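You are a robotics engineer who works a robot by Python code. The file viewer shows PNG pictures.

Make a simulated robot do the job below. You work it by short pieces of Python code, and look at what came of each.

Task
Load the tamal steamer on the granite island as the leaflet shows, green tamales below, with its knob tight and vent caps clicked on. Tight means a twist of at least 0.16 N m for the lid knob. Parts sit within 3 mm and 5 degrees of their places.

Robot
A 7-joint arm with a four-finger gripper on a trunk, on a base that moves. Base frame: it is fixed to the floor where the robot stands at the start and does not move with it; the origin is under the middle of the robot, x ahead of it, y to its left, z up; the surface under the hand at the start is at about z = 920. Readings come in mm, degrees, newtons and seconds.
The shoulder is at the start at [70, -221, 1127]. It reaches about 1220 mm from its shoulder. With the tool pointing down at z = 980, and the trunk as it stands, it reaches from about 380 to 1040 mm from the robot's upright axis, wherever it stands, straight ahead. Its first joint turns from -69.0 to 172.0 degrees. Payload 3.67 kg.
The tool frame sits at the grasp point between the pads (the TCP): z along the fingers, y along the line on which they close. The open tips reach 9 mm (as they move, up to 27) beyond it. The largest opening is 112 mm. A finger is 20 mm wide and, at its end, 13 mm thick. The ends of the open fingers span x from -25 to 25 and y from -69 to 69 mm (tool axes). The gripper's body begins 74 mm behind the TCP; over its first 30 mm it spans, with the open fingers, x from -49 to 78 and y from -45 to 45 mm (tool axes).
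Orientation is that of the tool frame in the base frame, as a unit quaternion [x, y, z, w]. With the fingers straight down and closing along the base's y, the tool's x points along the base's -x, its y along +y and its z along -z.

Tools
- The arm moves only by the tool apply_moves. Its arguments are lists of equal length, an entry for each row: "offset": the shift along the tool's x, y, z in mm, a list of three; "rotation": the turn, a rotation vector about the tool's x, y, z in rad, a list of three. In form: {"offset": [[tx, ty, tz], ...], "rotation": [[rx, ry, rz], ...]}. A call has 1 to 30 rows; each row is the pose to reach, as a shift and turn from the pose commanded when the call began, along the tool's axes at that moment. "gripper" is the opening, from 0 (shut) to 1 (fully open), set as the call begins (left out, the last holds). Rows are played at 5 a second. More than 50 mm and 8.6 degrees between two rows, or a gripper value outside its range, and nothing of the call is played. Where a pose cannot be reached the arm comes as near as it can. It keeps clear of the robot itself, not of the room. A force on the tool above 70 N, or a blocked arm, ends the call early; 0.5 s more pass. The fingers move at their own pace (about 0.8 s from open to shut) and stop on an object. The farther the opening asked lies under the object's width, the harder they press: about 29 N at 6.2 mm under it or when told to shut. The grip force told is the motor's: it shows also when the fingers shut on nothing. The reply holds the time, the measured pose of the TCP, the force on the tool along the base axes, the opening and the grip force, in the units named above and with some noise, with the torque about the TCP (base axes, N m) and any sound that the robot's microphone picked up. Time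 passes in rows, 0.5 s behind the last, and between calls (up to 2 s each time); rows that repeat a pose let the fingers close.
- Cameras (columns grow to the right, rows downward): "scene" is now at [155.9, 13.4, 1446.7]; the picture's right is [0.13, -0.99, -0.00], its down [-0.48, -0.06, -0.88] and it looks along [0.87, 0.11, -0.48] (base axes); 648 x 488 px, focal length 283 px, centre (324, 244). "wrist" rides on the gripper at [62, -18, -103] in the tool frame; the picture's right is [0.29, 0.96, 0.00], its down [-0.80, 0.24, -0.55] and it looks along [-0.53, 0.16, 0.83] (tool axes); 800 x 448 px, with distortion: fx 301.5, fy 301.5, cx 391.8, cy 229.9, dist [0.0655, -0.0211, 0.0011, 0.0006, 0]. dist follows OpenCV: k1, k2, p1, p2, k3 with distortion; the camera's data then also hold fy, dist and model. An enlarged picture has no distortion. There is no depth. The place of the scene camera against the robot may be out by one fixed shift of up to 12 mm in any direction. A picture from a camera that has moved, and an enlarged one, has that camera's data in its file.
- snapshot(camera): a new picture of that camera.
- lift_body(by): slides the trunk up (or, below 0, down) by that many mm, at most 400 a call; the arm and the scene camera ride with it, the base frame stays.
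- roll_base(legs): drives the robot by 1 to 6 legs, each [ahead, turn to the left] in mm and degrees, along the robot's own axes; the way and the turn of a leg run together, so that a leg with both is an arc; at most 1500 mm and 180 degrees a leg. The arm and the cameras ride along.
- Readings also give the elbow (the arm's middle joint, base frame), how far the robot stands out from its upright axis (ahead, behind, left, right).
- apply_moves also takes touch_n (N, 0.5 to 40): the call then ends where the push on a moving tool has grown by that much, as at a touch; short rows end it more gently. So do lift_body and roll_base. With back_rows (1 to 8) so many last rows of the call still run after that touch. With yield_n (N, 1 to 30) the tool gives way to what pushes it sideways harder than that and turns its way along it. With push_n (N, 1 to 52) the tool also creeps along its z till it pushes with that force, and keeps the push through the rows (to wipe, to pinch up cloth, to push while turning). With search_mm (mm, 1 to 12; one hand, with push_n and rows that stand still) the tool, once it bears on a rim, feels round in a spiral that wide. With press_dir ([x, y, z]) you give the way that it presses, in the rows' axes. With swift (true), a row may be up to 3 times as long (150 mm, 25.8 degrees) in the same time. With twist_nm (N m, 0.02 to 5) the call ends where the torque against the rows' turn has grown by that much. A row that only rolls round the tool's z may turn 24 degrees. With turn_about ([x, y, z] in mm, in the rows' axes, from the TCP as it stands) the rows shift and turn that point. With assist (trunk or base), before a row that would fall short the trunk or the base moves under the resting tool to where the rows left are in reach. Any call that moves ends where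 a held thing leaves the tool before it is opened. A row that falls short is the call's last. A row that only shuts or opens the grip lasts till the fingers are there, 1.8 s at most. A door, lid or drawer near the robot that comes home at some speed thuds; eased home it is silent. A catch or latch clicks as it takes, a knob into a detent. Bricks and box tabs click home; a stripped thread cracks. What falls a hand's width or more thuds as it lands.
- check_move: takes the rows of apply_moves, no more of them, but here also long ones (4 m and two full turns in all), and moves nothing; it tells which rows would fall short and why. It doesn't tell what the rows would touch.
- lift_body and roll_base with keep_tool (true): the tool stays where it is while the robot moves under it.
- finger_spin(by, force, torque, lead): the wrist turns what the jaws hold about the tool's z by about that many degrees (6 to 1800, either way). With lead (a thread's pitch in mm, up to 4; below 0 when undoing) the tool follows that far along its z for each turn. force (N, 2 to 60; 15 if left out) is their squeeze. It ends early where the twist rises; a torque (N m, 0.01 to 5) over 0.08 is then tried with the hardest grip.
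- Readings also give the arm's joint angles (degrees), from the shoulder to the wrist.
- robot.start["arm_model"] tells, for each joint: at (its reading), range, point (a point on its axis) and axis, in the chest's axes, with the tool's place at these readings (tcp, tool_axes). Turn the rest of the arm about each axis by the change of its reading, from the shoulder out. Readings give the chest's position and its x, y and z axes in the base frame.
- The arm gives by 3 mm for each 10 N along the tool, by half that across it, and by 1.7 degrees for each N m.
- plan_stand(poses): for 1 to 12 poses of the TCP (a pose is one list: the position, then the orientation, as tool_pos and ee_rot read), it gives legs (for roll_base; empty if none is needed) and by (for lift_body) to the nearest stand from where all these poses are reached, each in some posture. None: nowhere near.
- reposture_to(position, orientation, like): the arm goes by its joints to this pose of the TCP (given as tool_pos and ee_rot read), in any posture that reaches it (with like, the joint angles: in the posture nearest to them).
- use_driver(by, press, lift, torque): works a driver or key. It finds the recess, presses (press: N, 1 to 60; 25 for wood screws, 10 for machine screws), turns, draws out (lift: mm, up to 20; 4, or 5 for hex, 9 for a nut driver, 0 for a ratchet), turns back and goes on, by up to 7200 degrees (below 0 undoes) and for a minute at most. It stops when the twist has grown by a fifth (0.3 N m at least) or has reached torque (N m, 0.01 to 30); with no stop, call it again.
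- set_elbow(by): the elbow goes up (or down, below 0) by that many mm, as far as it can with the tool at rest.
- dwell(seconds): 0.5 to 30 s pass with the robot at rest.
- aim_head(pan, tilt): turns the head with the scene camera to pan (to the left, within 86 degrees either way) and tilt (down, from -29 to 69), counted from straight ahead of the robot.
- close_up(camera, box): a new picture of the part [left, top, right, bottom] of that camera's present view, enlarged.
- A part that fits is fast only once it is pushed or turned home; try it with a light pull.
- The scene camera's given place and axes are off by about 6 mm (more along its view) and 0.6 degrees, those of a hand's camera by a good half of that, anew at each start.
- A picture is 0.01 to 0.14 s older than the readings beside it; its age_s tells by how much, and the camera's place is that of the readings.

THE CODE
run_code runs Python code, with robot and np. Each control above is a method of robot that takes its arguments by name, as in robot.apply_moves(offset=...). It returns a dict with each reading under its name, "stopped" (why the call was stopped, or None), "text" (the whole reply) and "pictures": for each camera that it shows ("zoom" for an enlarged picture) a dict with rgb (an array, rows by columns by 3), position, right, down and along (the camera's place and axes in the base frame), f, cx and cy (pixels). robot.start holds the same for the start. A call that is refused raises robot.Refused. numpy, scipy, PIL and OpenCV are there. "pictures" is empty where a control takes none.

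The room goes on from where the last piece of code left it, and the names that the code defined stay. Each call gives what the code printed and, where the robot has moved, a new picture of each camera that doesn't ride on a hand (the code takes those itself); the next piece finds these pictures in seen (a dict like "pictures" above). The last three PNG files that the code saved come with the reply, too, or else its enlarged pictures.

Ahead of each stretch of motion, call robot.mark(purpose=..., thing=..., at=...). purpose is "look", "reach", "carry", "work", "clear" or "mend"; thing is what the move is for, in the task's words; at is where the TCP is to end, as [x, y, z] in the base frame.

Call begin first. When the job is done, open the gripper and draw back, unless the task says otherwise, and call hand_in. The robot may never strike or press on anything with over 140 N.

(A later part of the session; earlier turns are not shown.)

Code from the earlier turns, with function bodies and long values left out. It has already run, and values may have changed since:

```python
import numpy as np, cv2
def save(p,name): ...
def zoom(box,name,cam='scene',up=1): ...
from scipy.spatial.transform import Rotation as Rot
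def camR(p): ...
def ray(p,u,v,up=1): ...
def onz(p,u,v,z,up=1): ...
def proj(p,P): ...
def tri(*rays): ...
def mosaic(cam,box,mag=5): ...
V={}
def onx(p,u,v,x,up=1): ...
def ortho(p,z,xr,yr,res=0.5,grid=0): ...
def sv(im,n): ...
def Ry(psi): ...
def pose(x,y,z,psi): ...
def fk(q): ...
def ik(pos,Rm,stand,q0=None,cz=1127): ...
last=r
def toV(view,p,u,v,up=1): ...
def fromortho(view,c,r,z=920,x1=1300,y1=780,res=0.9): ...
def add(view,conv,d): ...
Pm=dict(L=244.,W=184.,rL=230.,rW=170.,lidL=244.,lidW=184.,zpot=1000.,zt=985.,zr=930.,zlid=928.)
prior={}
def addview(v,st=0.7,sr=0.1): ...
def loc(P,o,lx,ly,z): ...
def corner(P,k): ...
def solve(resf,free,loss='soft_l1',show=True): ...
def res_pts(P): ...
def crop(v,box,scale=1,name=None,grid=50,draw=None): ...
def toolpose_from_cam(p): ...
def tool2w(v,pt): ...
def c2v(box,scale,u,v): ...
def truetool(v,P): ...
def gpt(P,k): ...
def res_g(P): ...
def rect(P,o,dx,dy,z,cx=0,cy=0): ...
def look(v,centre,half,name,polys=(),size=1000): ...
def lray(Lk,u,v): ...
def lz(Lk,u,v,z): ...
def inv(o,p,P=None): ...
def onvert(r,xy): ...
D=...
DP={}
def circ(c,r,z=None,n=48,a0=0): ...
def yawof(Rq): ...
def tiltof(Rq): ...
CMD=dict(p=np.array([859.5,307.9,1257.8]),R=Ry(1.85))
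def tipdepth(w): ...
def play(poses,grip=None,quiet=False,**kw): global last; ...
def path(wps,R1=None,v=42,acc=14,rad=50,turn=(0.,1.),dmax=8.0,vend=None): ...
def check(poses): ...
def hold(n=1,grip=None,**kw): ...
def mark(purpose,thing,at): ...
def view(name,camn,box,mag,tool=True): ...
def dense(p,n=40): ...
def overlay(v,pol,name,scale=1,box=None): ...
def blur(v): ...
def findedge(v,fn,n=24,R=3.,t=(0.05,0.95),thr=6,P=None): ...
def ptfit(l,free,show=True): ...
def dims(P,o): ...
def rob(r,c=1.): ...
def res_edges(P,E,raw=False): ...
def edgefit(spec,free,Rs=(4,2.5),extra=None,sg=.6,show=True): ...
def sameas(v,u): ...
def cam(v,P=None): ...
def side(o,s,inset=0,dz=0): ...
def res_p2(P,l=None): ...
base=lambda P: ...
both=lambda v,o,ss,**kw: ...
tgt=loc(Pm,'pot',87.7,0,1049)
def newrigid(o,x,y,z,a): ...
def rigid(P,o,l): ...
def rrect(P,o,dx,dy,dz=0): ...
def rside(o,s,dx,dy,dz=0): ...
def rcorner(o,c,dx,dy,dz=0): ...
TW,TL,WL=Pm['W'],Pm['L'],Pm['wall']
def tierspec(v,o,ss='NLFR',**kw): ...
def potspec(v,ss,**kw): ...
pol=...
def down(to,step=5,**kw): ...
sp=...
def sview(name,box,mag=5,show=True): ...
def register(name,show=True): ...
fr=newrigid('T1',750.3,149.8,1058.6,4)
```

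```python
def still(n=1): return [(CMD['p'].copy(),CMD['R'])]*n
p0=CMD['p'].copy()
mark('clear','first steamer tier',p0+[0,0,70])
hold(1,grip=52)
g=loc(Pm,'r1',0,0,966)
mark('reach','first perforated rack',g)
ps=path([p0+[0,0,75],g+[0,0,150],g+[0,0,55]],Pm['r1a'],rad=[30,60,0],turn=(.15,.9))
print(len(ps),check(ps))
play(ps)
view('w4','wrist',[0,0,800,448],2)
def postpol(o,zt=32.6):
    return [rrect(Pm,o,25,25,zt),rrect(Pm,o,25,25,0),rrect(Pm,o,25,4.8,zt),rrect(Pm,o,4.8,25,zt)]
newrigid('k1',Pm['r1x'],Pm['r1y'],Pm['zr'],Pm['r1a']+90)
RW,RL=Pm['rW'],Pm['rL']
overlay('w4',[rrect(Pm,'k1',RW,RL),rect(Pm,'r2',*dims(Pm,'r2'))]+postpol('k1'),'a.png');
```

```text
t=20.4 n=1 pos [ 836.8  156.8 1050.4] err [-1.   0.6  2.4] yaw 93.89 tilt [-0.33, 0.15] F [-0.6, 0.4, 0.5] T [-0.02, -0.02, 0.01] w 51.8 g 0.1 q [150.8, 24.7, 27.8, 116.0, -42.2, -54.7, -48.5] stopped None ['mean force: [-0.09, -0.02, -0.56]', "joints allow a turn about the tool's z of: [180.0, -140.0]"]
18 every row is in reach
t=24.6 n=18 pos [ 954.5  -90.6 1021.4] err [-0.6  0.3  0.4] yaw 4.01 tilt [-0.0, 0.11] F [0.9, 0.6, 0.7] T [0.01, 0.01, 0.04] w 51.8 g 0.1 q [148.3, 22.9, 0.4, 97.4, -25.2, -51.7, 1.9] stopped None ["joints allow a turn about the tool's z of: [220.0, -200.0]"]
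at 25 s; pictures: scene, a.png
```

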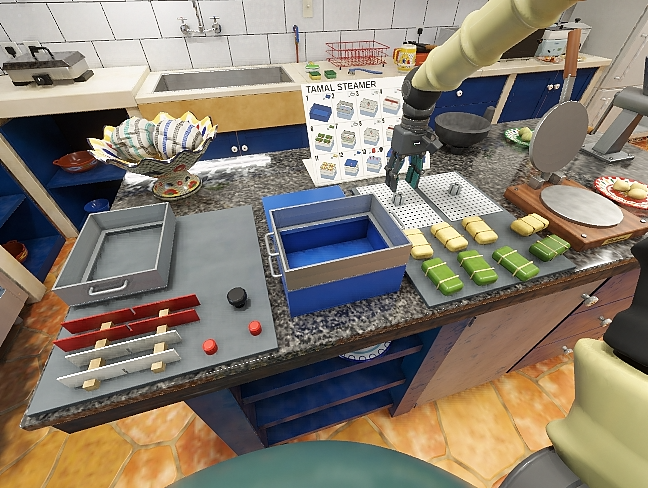

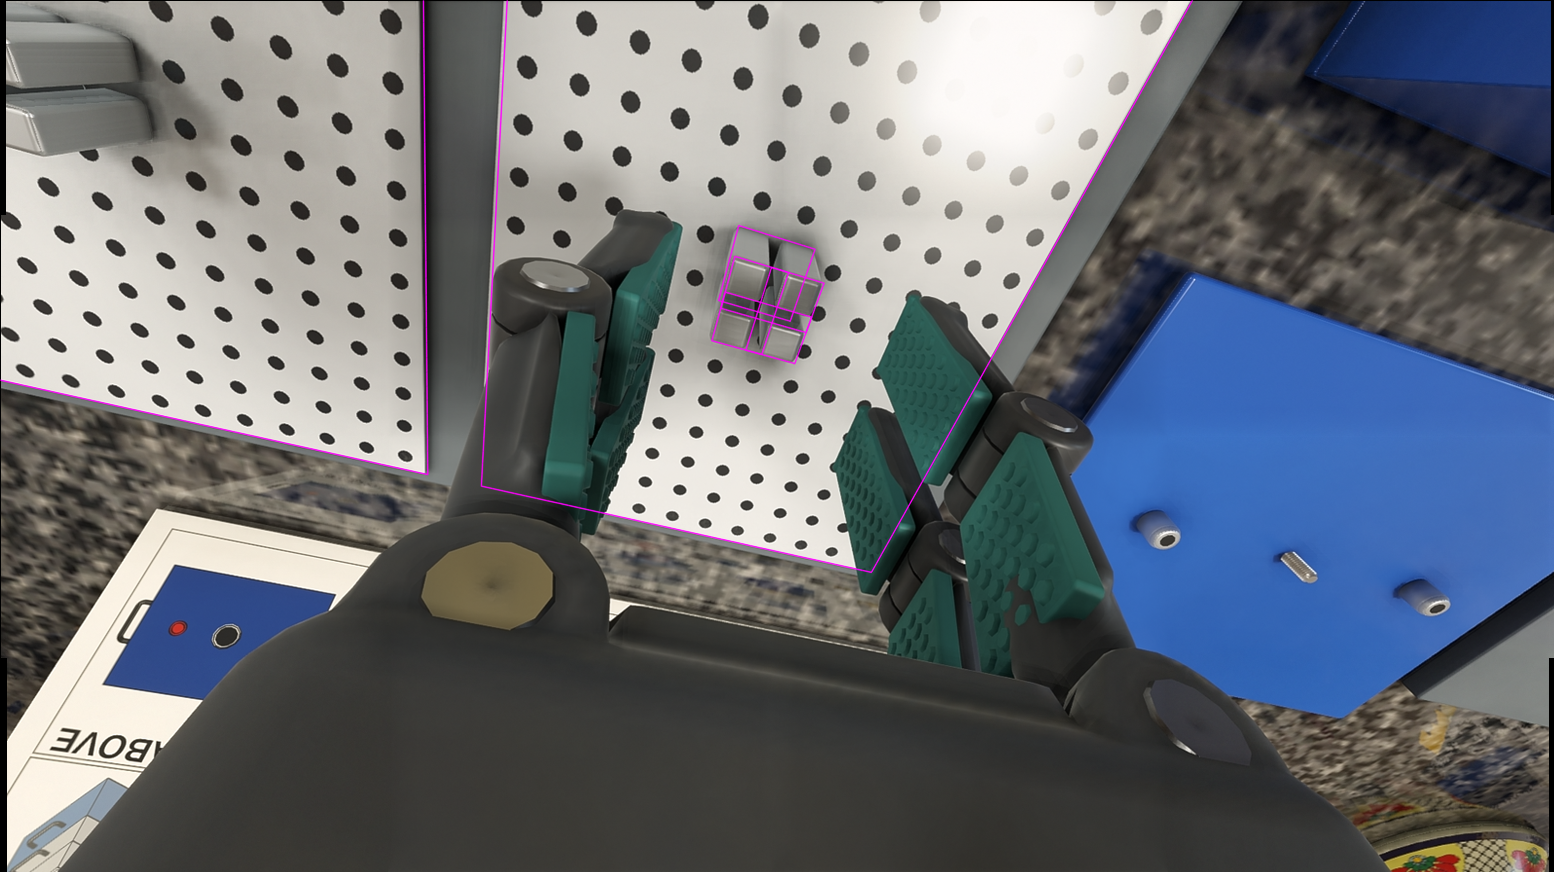

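```python
play(path([g],v=25,acc=10,vend=7))
hold(1,grip=0)
tgt=np.array([Pm['T1x'],Pm['T1y'],1043.])
mark('carry','first perforated rack',tgt)
ps=path([g+[0,0,165],tgt+[0,0,90],tgt+[0,0,60]],Pm['T1a']+90,v=36,acc=10,rad=[45,25,0],turn=(.25,.92),dmax=7.5)
print(len(ps),check(ps))
play(ps)
sview('s5',[240,130,440,310])
view('w5','wrist',[0,0,800,448],2)
fr=newrigid('h',tgt[0],tgt[1],1103-32.3,4.02)
pol=[rrect(Pm,'h',RW,RL),rrect(Pm,'T1',TW,TL),rrect(Pm,'T1',TW-2*WL,TL-2*WL)]
overlay('s5',pol,'a.png');overlay('w5',pol,'b.png');
```

```text
t=26.1 n=6 pos [954.9 -92.5 966. ] err [-0.2 -1.6  0. ] yaw 4.01 tilt [-0.0, 0.11] F [-0.3, 0.8, -1.3] T [-0.03, -0.03, 0.03] w 51.8 g 0.0 q [144.4, 22.9, -0.1, 98.5, -25.7, -46.7, 2.1] stopped None ["joints allow a turn about the tool's z of: [230.0, -200.0]"]
t=27.5 n=1 pos [954.3 -90.1 966.9] err [-0.8  0.8  0.9] yaw 4.01 tilt [-0.0, 0.11] F [0.4, 0.4, -0.4] T [0.01, 0.01, -0.02] w 25.9 g 28.8 q [144.4, 22.8, -0.1, 98.7, -25.7, -46.6, 2.2] stopped None ['mean force: [-0.25, -0.07, 0.26]', "joints allow a turn about the tool's z of: [230.0, -200.0]"]
22 every row is in reach
t=32.5 n=22 pos [ 751.1  150.8 1102.4] err [ 0.3  1.5 -0.6] yaw 93.81 tilt [0.25, -0.07] F [-0.4, 0.3, -2.2] T [-0.02, 0.0, -0.03] w 25.9 g 28.5 q [162.0, 27.7, 27.7, 125.3, -39.7, -57.0, -45.7] stopped None ["joints allow a turn about the tool's z of: [240.0, -150.0]"]
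s5 n 78 reported [ 0.1 -0.2 -0.8] moved [-0.08, -0.33, -0.62] med res 0.07
at 33 s; pictures: scene, a.png, b.png
```

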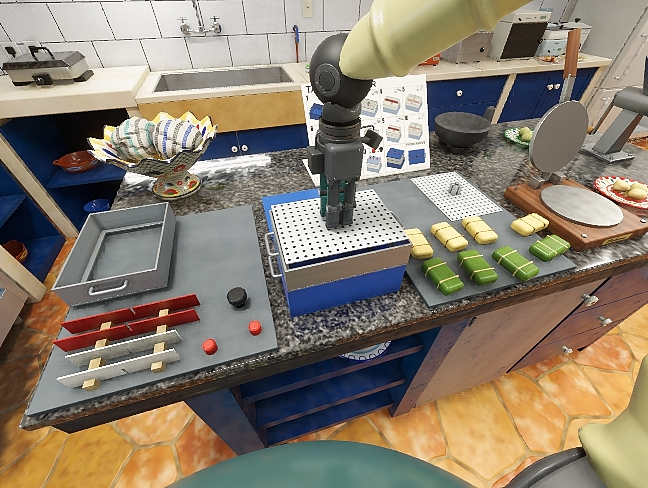

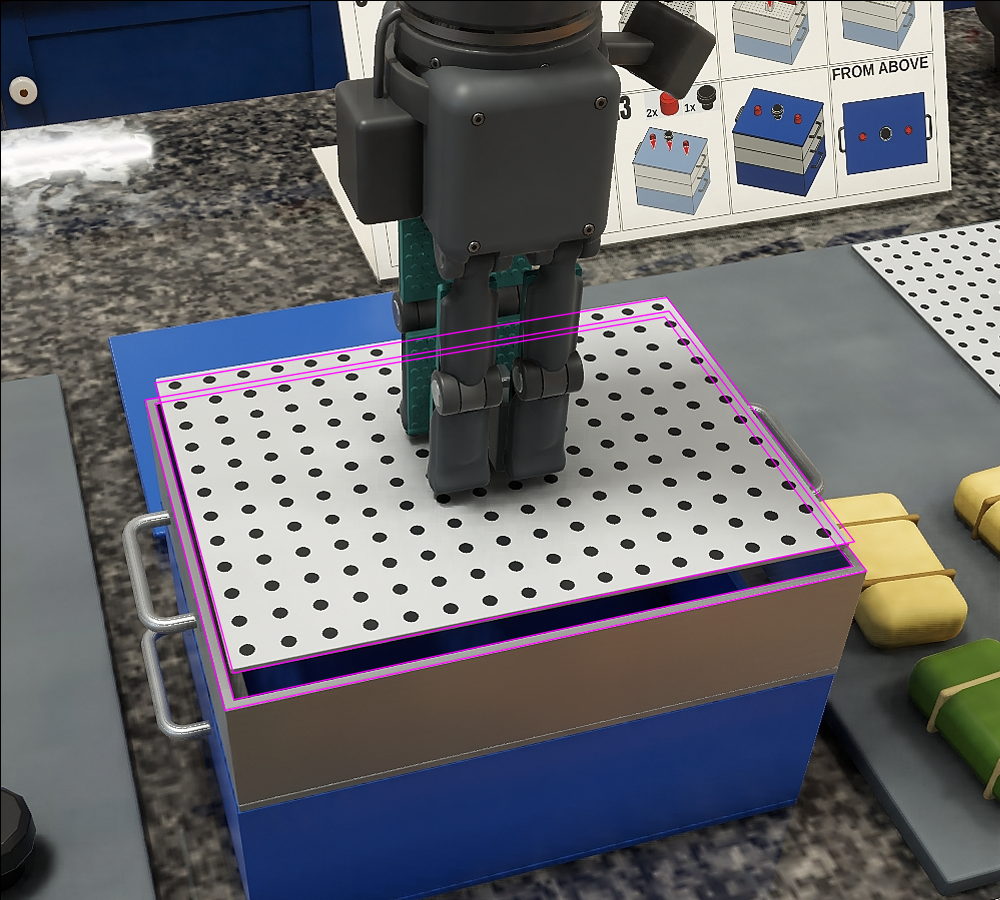

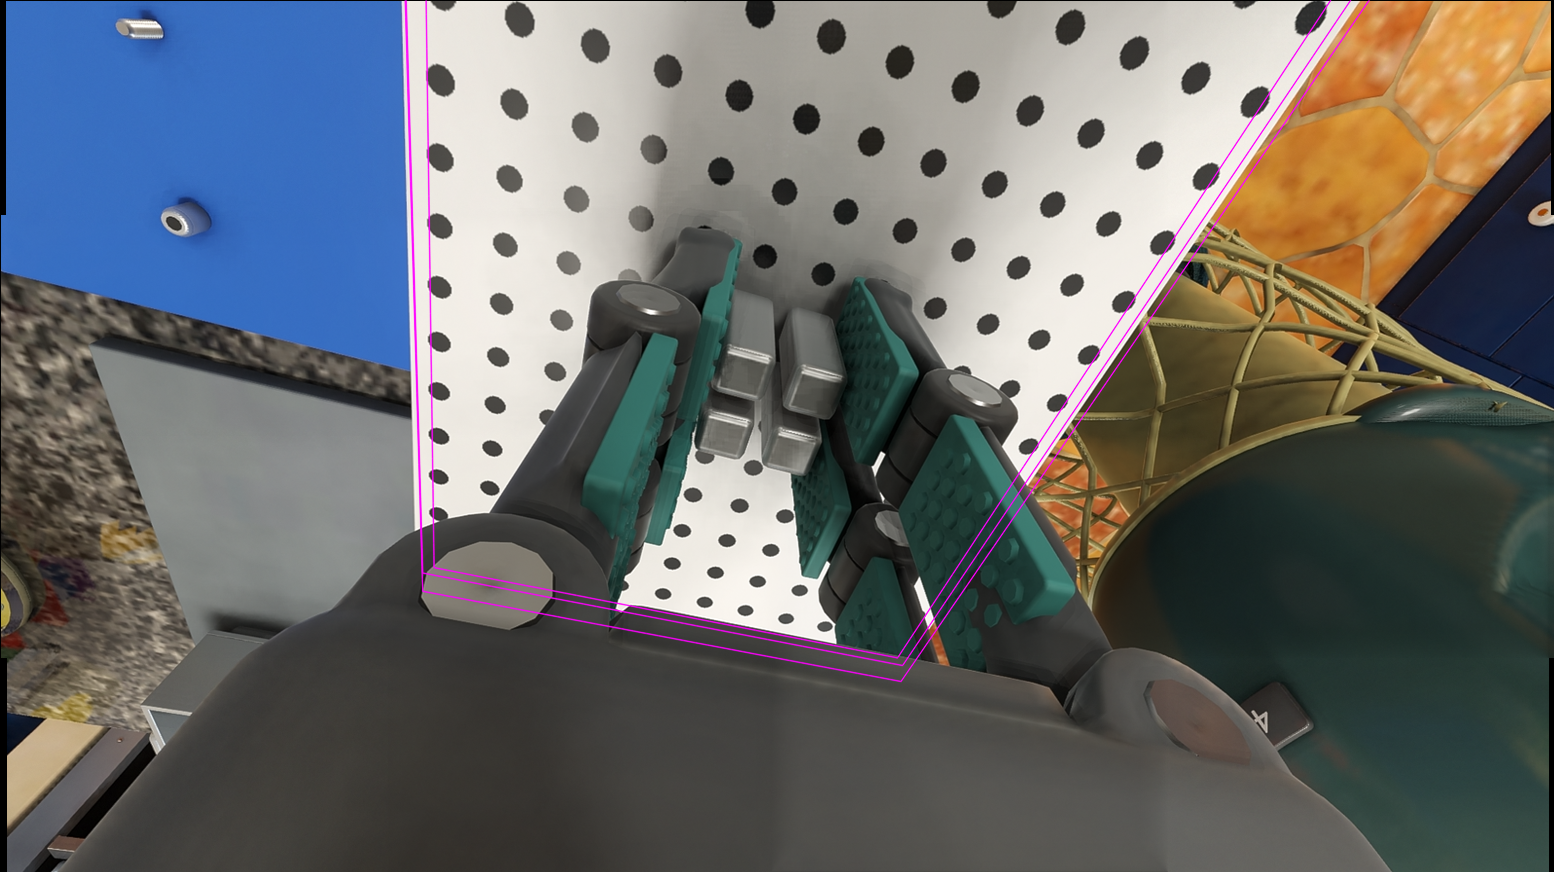

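```python
def rackspec(v,o): return [(v,rside(o,s,RW,RL)) for s in 'NLR']+[(v,rside(o,'F',RW,RL),dict(t=(.05,.4))),(v,rside(o,'F',RW,RL),dict(t=(.87,.97),n=6))]
prior['hz']=(1070.7,0.8)
edgefit(rackspec('s5','h'),fr,Rs=(3,2))
fr2=newrigid('q',750.8,149.26,1059.35,4.02);prior['qz']=(1059.35,0.1)
edgefit(tierspec('s5','q','N')+[('s5',rside('q','L',TW,TL))],['qx','qy','qa'],Rs=(2,))
prior['w5_0']=prior['w5_1']=prior['w5_2']=(0,1.)
E=edgefit([('w5',rside('h','F',RW,RL),dict(t=(.25,.65))),('w5',rside('h','N',RW,RL),dict(t=(.35,.7)))],['w5_0','w5_2'],Rs=(8,3))
look('s5',rigid(Pm,'h',[-85,115,0]),25,'a.png',polys=[rrect(Pm,'h',RW,RL),rrect(Pm,'T1',TW-2*WL,TL-2*WL)])
look('s5',rigid(Pm,'h',[-85,-115,0]),25,'b.png',polys=[rrect(Pm,'h',RW,RL),rrect(Pm,'T1',TW-2*WL,TL-2*WL)]);
```

```text
hx=752.67(0.49)  hy=149.53(0.13)  hz=1070.08(0.40)  ha=3.71(0.12)  hu=0.19(0.13)  hv=-0.36(0.10)
edges n/med/sd: 24/0.0/0.0 24/0.1/0.2 23/0.1/0.4 24/0.0/0.1 6/-0.2/0.0
qx=750.43(0.12)  qy=149.13(0.13)  qa=4.12(0.09)
edges n/med/sd: 24/-0.1/0.1 24/0.1/0.1 24/-0.1/0.2
w5_0=0.77(0.07)  w5_2=0.05(0.13)
edges n/med/sd: 24/-0.0/0.2 17/-0.0/0.6
at 33 s; pictures: a.png, b.png
```

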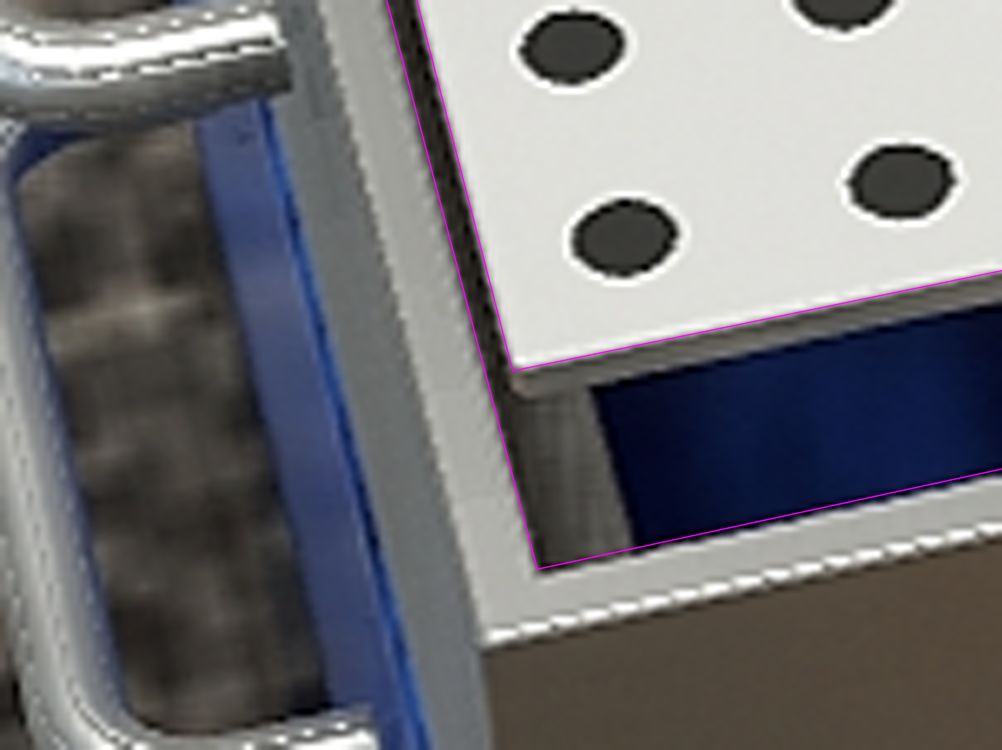

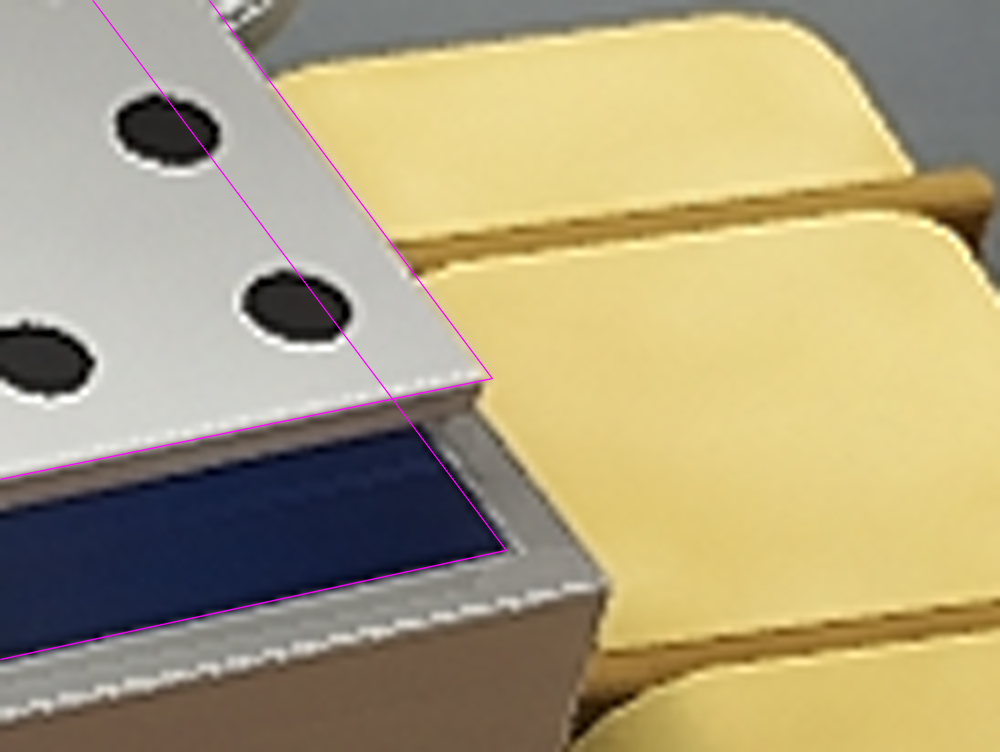

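```python
def lower(dxy,zto,da=0,step=5,first=3,**kw):
    p0=CMD['p'].copy();R1=Rot.from_euler('z',da,degrees=True)*CMD['R'];p1=p0+[dxy[0],dxy[1],-first]
    n=max(1,int(np.ceil((p1[2]-zto)/step)))
    return play([(p1,R1)]+[(np.r_[p1[:2],p1[2]+(zto-p1[2])*(i+1)/n],R1) for i in range(n)],**kw)
keep=CMD['p'].copy()
lower([-1.4,-0.2],1040.5,da=.3,first=2,touch_n=5)
sview('s6',[240,150,440,330])
w=robot.snapshot(camera='wrist'); save(w['pictures']['wrist'],'w.png')
fr=newrigid('K1',750.7,149.2,1009.1,4.02)
overlay('s6',[rrect(Pm,'K1',RW,RL),rrect(Pm,'T1',TW,TL)],'a.png');
```

```text
t=36.2 n=14 pos [ 748.3  149.7 1044.2] err [-1.1  0.6  3.7] yaw 94.13 tilt [0.25, -0.07] F [0.6, -0.1, -1.4] T [-0.01, -0.01, -0.01] w 25.9 g 28.4 q [157.9, 26.3, 25.6, 128.1, -44.1, -50.0, -43.4] stopped stopped in row 14: the force on the tool changed by as much as was asked; the commanded pose now lies on the row's line, as far along as the tool got ["joints allow a turn about the tool's z of: [180.0, -150.0]", "stopped in row 14: the force on the tool changed by as much as was asked; the commanded pose now lies on the row's line, as far along as the tool got"]
s6 n 112 reported [ 0.  -0.2 -0.7] moved [0.05, -0.31, -0.73] med res 0.06
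at 36 s; pictures: scene, w.png, a.png
```

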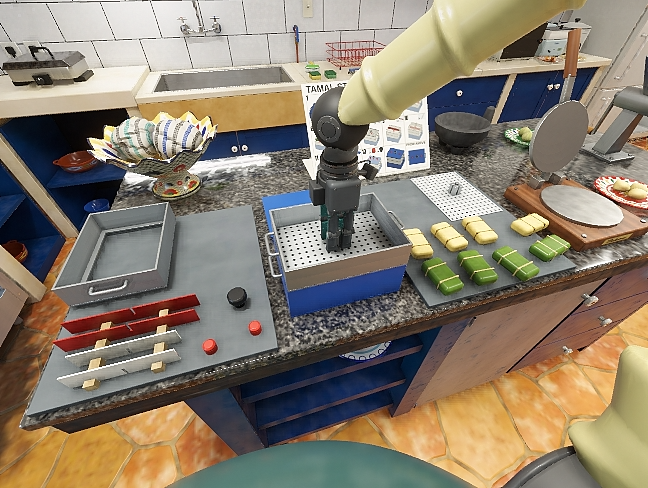

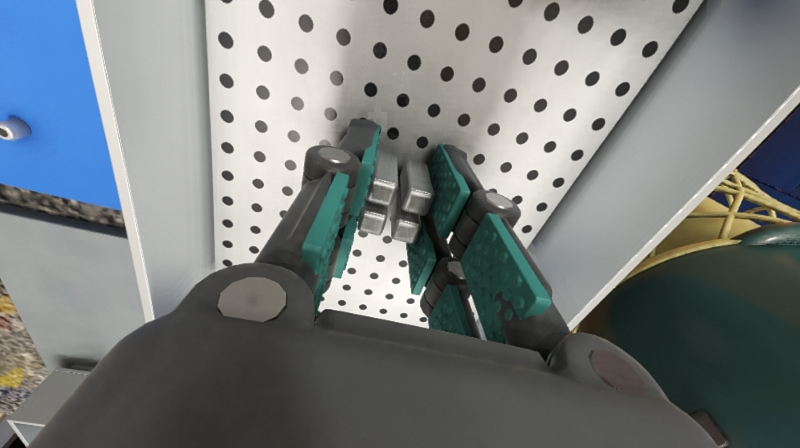

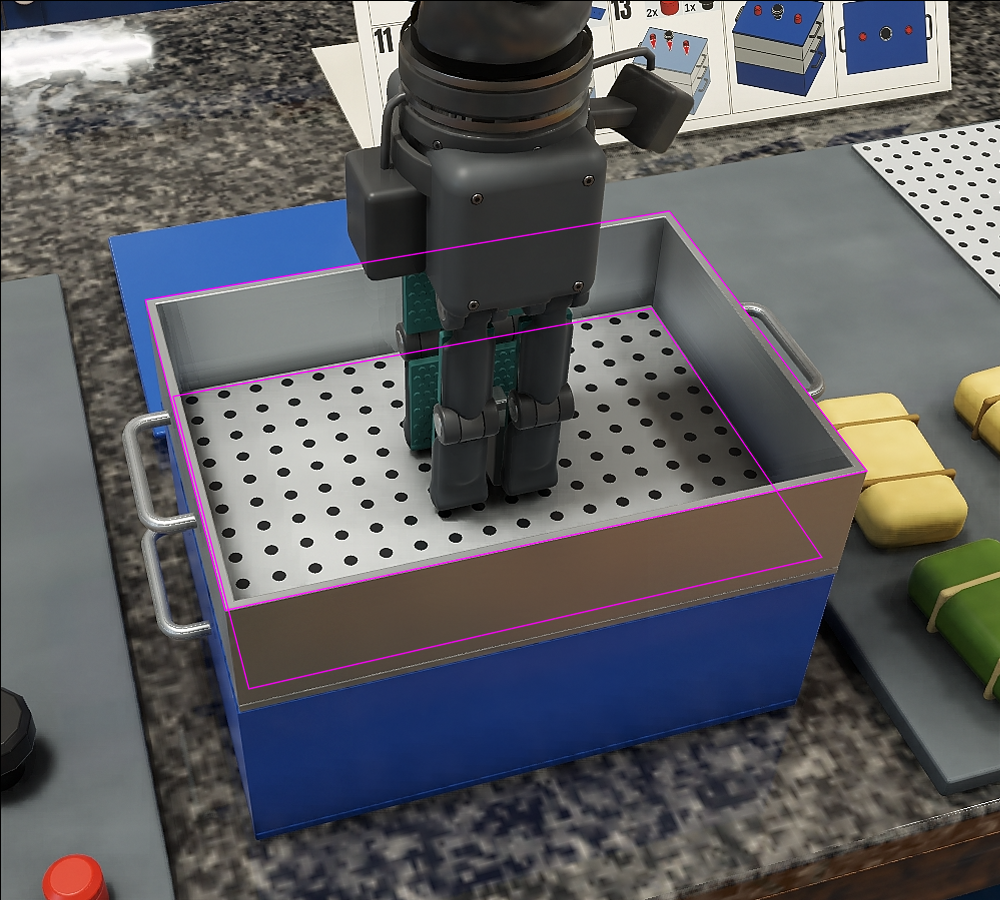

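```python
import re
CMD['p']=np.array([749.4,149.06,1043.7])
_play=play
def play(poses,grip=None,**kw):
    p0=CMD['p'].copy();r=_play(poses,grip=grip,**kw)
    m=re.search(r'stopped in row (\d+)',r['stopped'] or '')
    if m and "row's line" in r['stopped']:
        i=int(m.group(1))-1;pts=[p0]+[p for p,_ in poses];a,b=pts[i],pts[i+1]
        if np.linalg.norm(b-a)>1e-6:
            d=(b-a)/np.linalg.norm(b-a);CMD['p']=a+d*((np.array(r['tool_pos'])-a)@d)
        CMD['R']=poses[i][1]
    return r
def vname(Lk): return [v for v in V if V[v]['rgb'] is Lk['c']['rgb']][0]
for k,l in D.items(): DP[k]=tri(*[ray(cam(vname(Lk)),*c2v(Lk['box'],Lk['sc'],u,v)) for Lk,u,v in l])[0]
for k in ['red1','red2','wh1','wh2']:
    d=DP[k+' L']-DP[k+' R'];m=(DP[k+' L']+DP[k+' R'])/2;print(k,m,np.linalg.norm(d),np.degrees(np.arctan2(-d[0],d[1])))
    newrigid(k,m[0],m[1],969.5,4.05)
def divpol(o,Ln,th=2.6): return [rrect(Pm,o,th,Ln),rigid(Pm,o,[[0,-Ln/2,0],[0,-Ln/2,-36],[0,Ln/2,-36],[0,Ln/2,0]]),rigid(Pm,o,[[0,0,0],[0,0,-18]])]
p0=CMD['p'].copy()
mark('clear','first perforated rack',p0+[0,0,70])
hold(1,grip=40)
g=rigid(Pm,'red1',[0,44,0]);g[2]=948.5+25.5
mark('reach','first red divider',g)
ps=path([p0+[0,0,85],g+[0,0,155],g+[0,0,45]],94.05,rad=[30,70,0])
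print(len(ps),check(ps))
play(ps[:4]+ps[4:],grip=None) if False else None
```

```text
red1 [669.2 548.2 969.9] 226.33312147602234 4.185619178550198
red2 [705.2 550.9 969.6] 226.58888659605037 3.9753714802097644
wh1 [597.6 543.2 970. ] 166.39527070235695 4.257682222941094
wh2 [633.6 545.9 969.7] 167.25822817405958 4.04656533415459
t=36.8 n=1 pos [ 749.2  150.5 1043.3] err [-0.2  1.4 -0.4] yaw 94.13 tilt [0.25, -0.07] F [-0.1, -1.3, 0.0] T [0.0, -0.02, 0.0] w 39.5 g 0.1 q [157.8, 26.2, 25.7, 128.2, -44.1, -50.0, -43.3] stopped None ['mean force: [0.17, -0.11, -0.59]', "joints allow a turn about the tool's z of: [180.0, -150.0]"]
18 every row is in reach
at 37 s; pictures: scene
```

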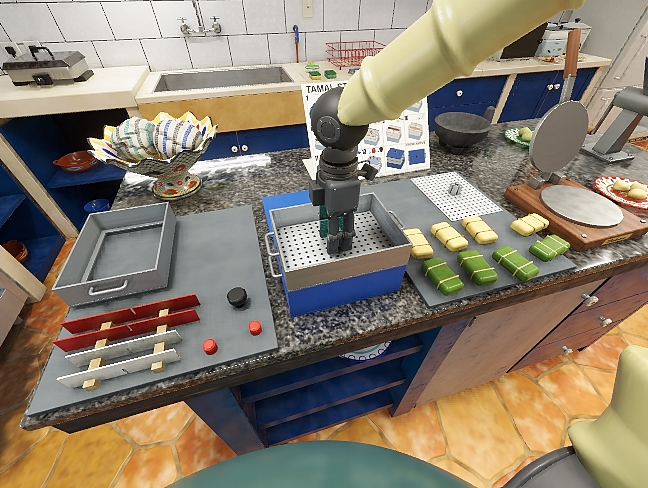

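```python
play(ps)
view('w7','wrist',[0,0,800,448],2)
overlay('w7',divpol('red1',226.5)+divpol('red2',226.5)+divpol('wh2',166.5)+divpol('wh1',166.5),'a.png')
sview('s7',[250,170,430,320],5.9)
def postpol(o,zt=32.6):
    return [rrect(Pm,o,25,25,zt),rrect(Pm,o,25,4.8,zt),rrect(Pm,o,4.8,25,zt)]
overlay('s7',[rrect(Pm,'K1',RW,RL),rrect(Pm,'T1',TW,TL)]+postpol('K1',34),'b.png');
```

```text
t=40.7 n=18 pos [ 665.7  592.5 1019.5] err [-0.4  0.4  0.5] yaw 94.13 tilt [-0.25, 0.23] F [0.2, -0.4, -0.2] T [-0.03, -0.05, -0.01] w 39.5 g 0.1 q [148.5, -13.5, 54.8, 106.2, -24.7, -47.3, -21.2] stopped None ["joints allow a turn about the tool's z of: [0.0, -180.0]"]
s7 n 94 reported [-0.1  0.3 -0.2] moved [0.39, -0.2, -0.17] med res 0.08
at 41 s; pictures: scene, a.png, b.png
```

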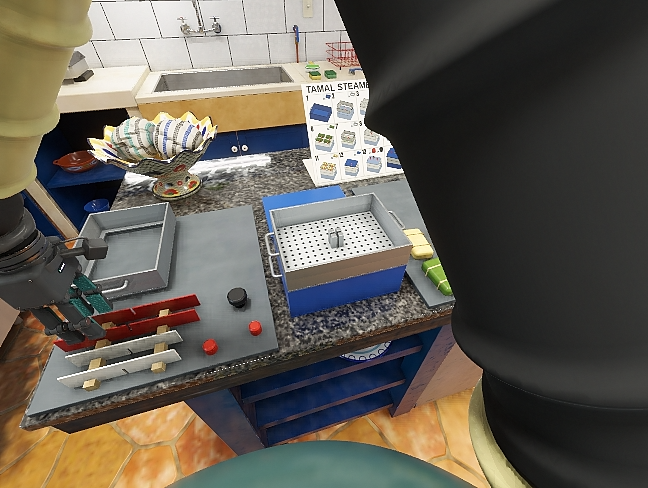

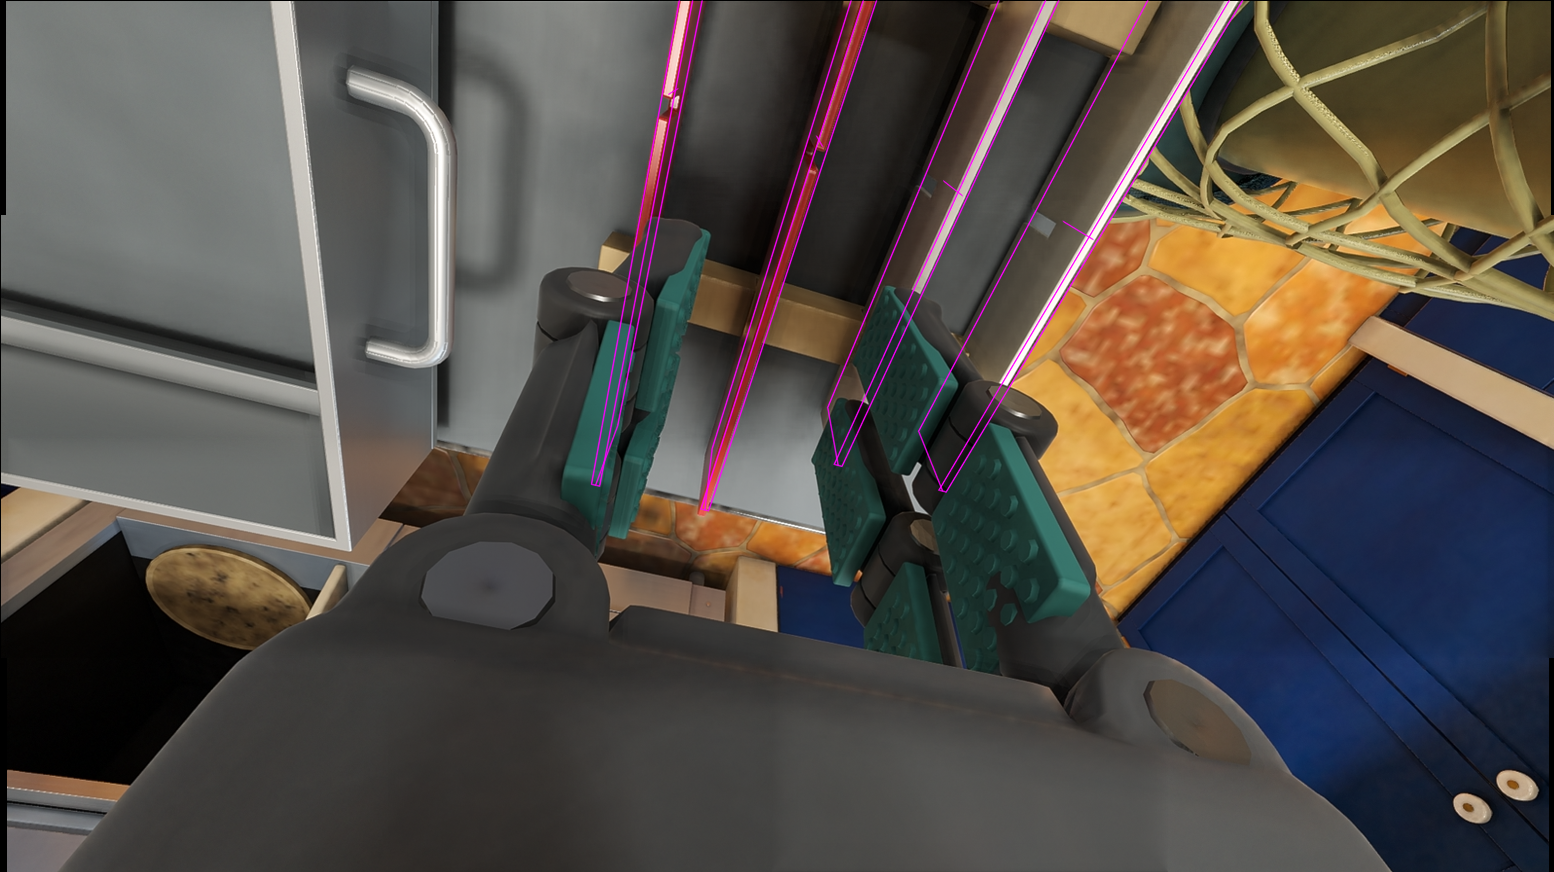

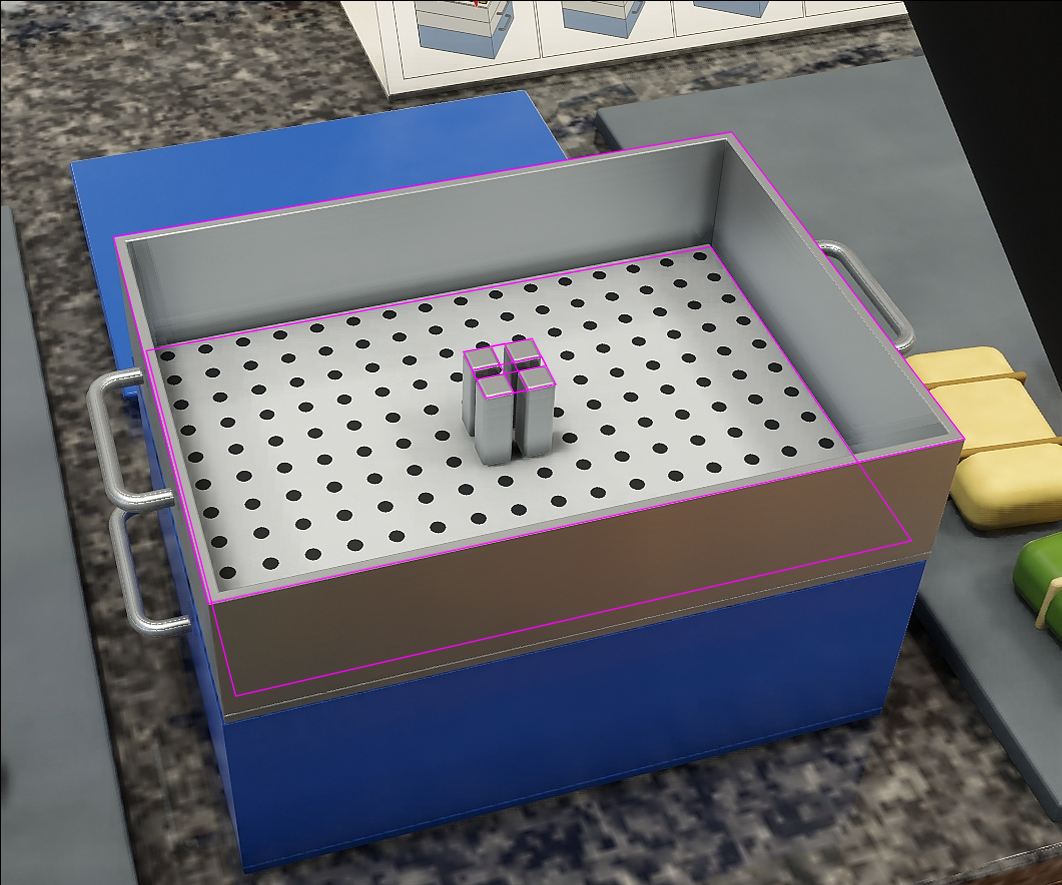

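```python
A=overlay('w7',[],'a.png',scale=3,box=[620,40,1120,300])
B=overlay('w4',[],'b.png',scale=4,box=[660,200,880,390])
C=overlay('w4',[],'c.png',scale=2.5,box=[1050,230,1554,740])
```

```text
at 41 s; pictures: a.png, b.png, c.png
```

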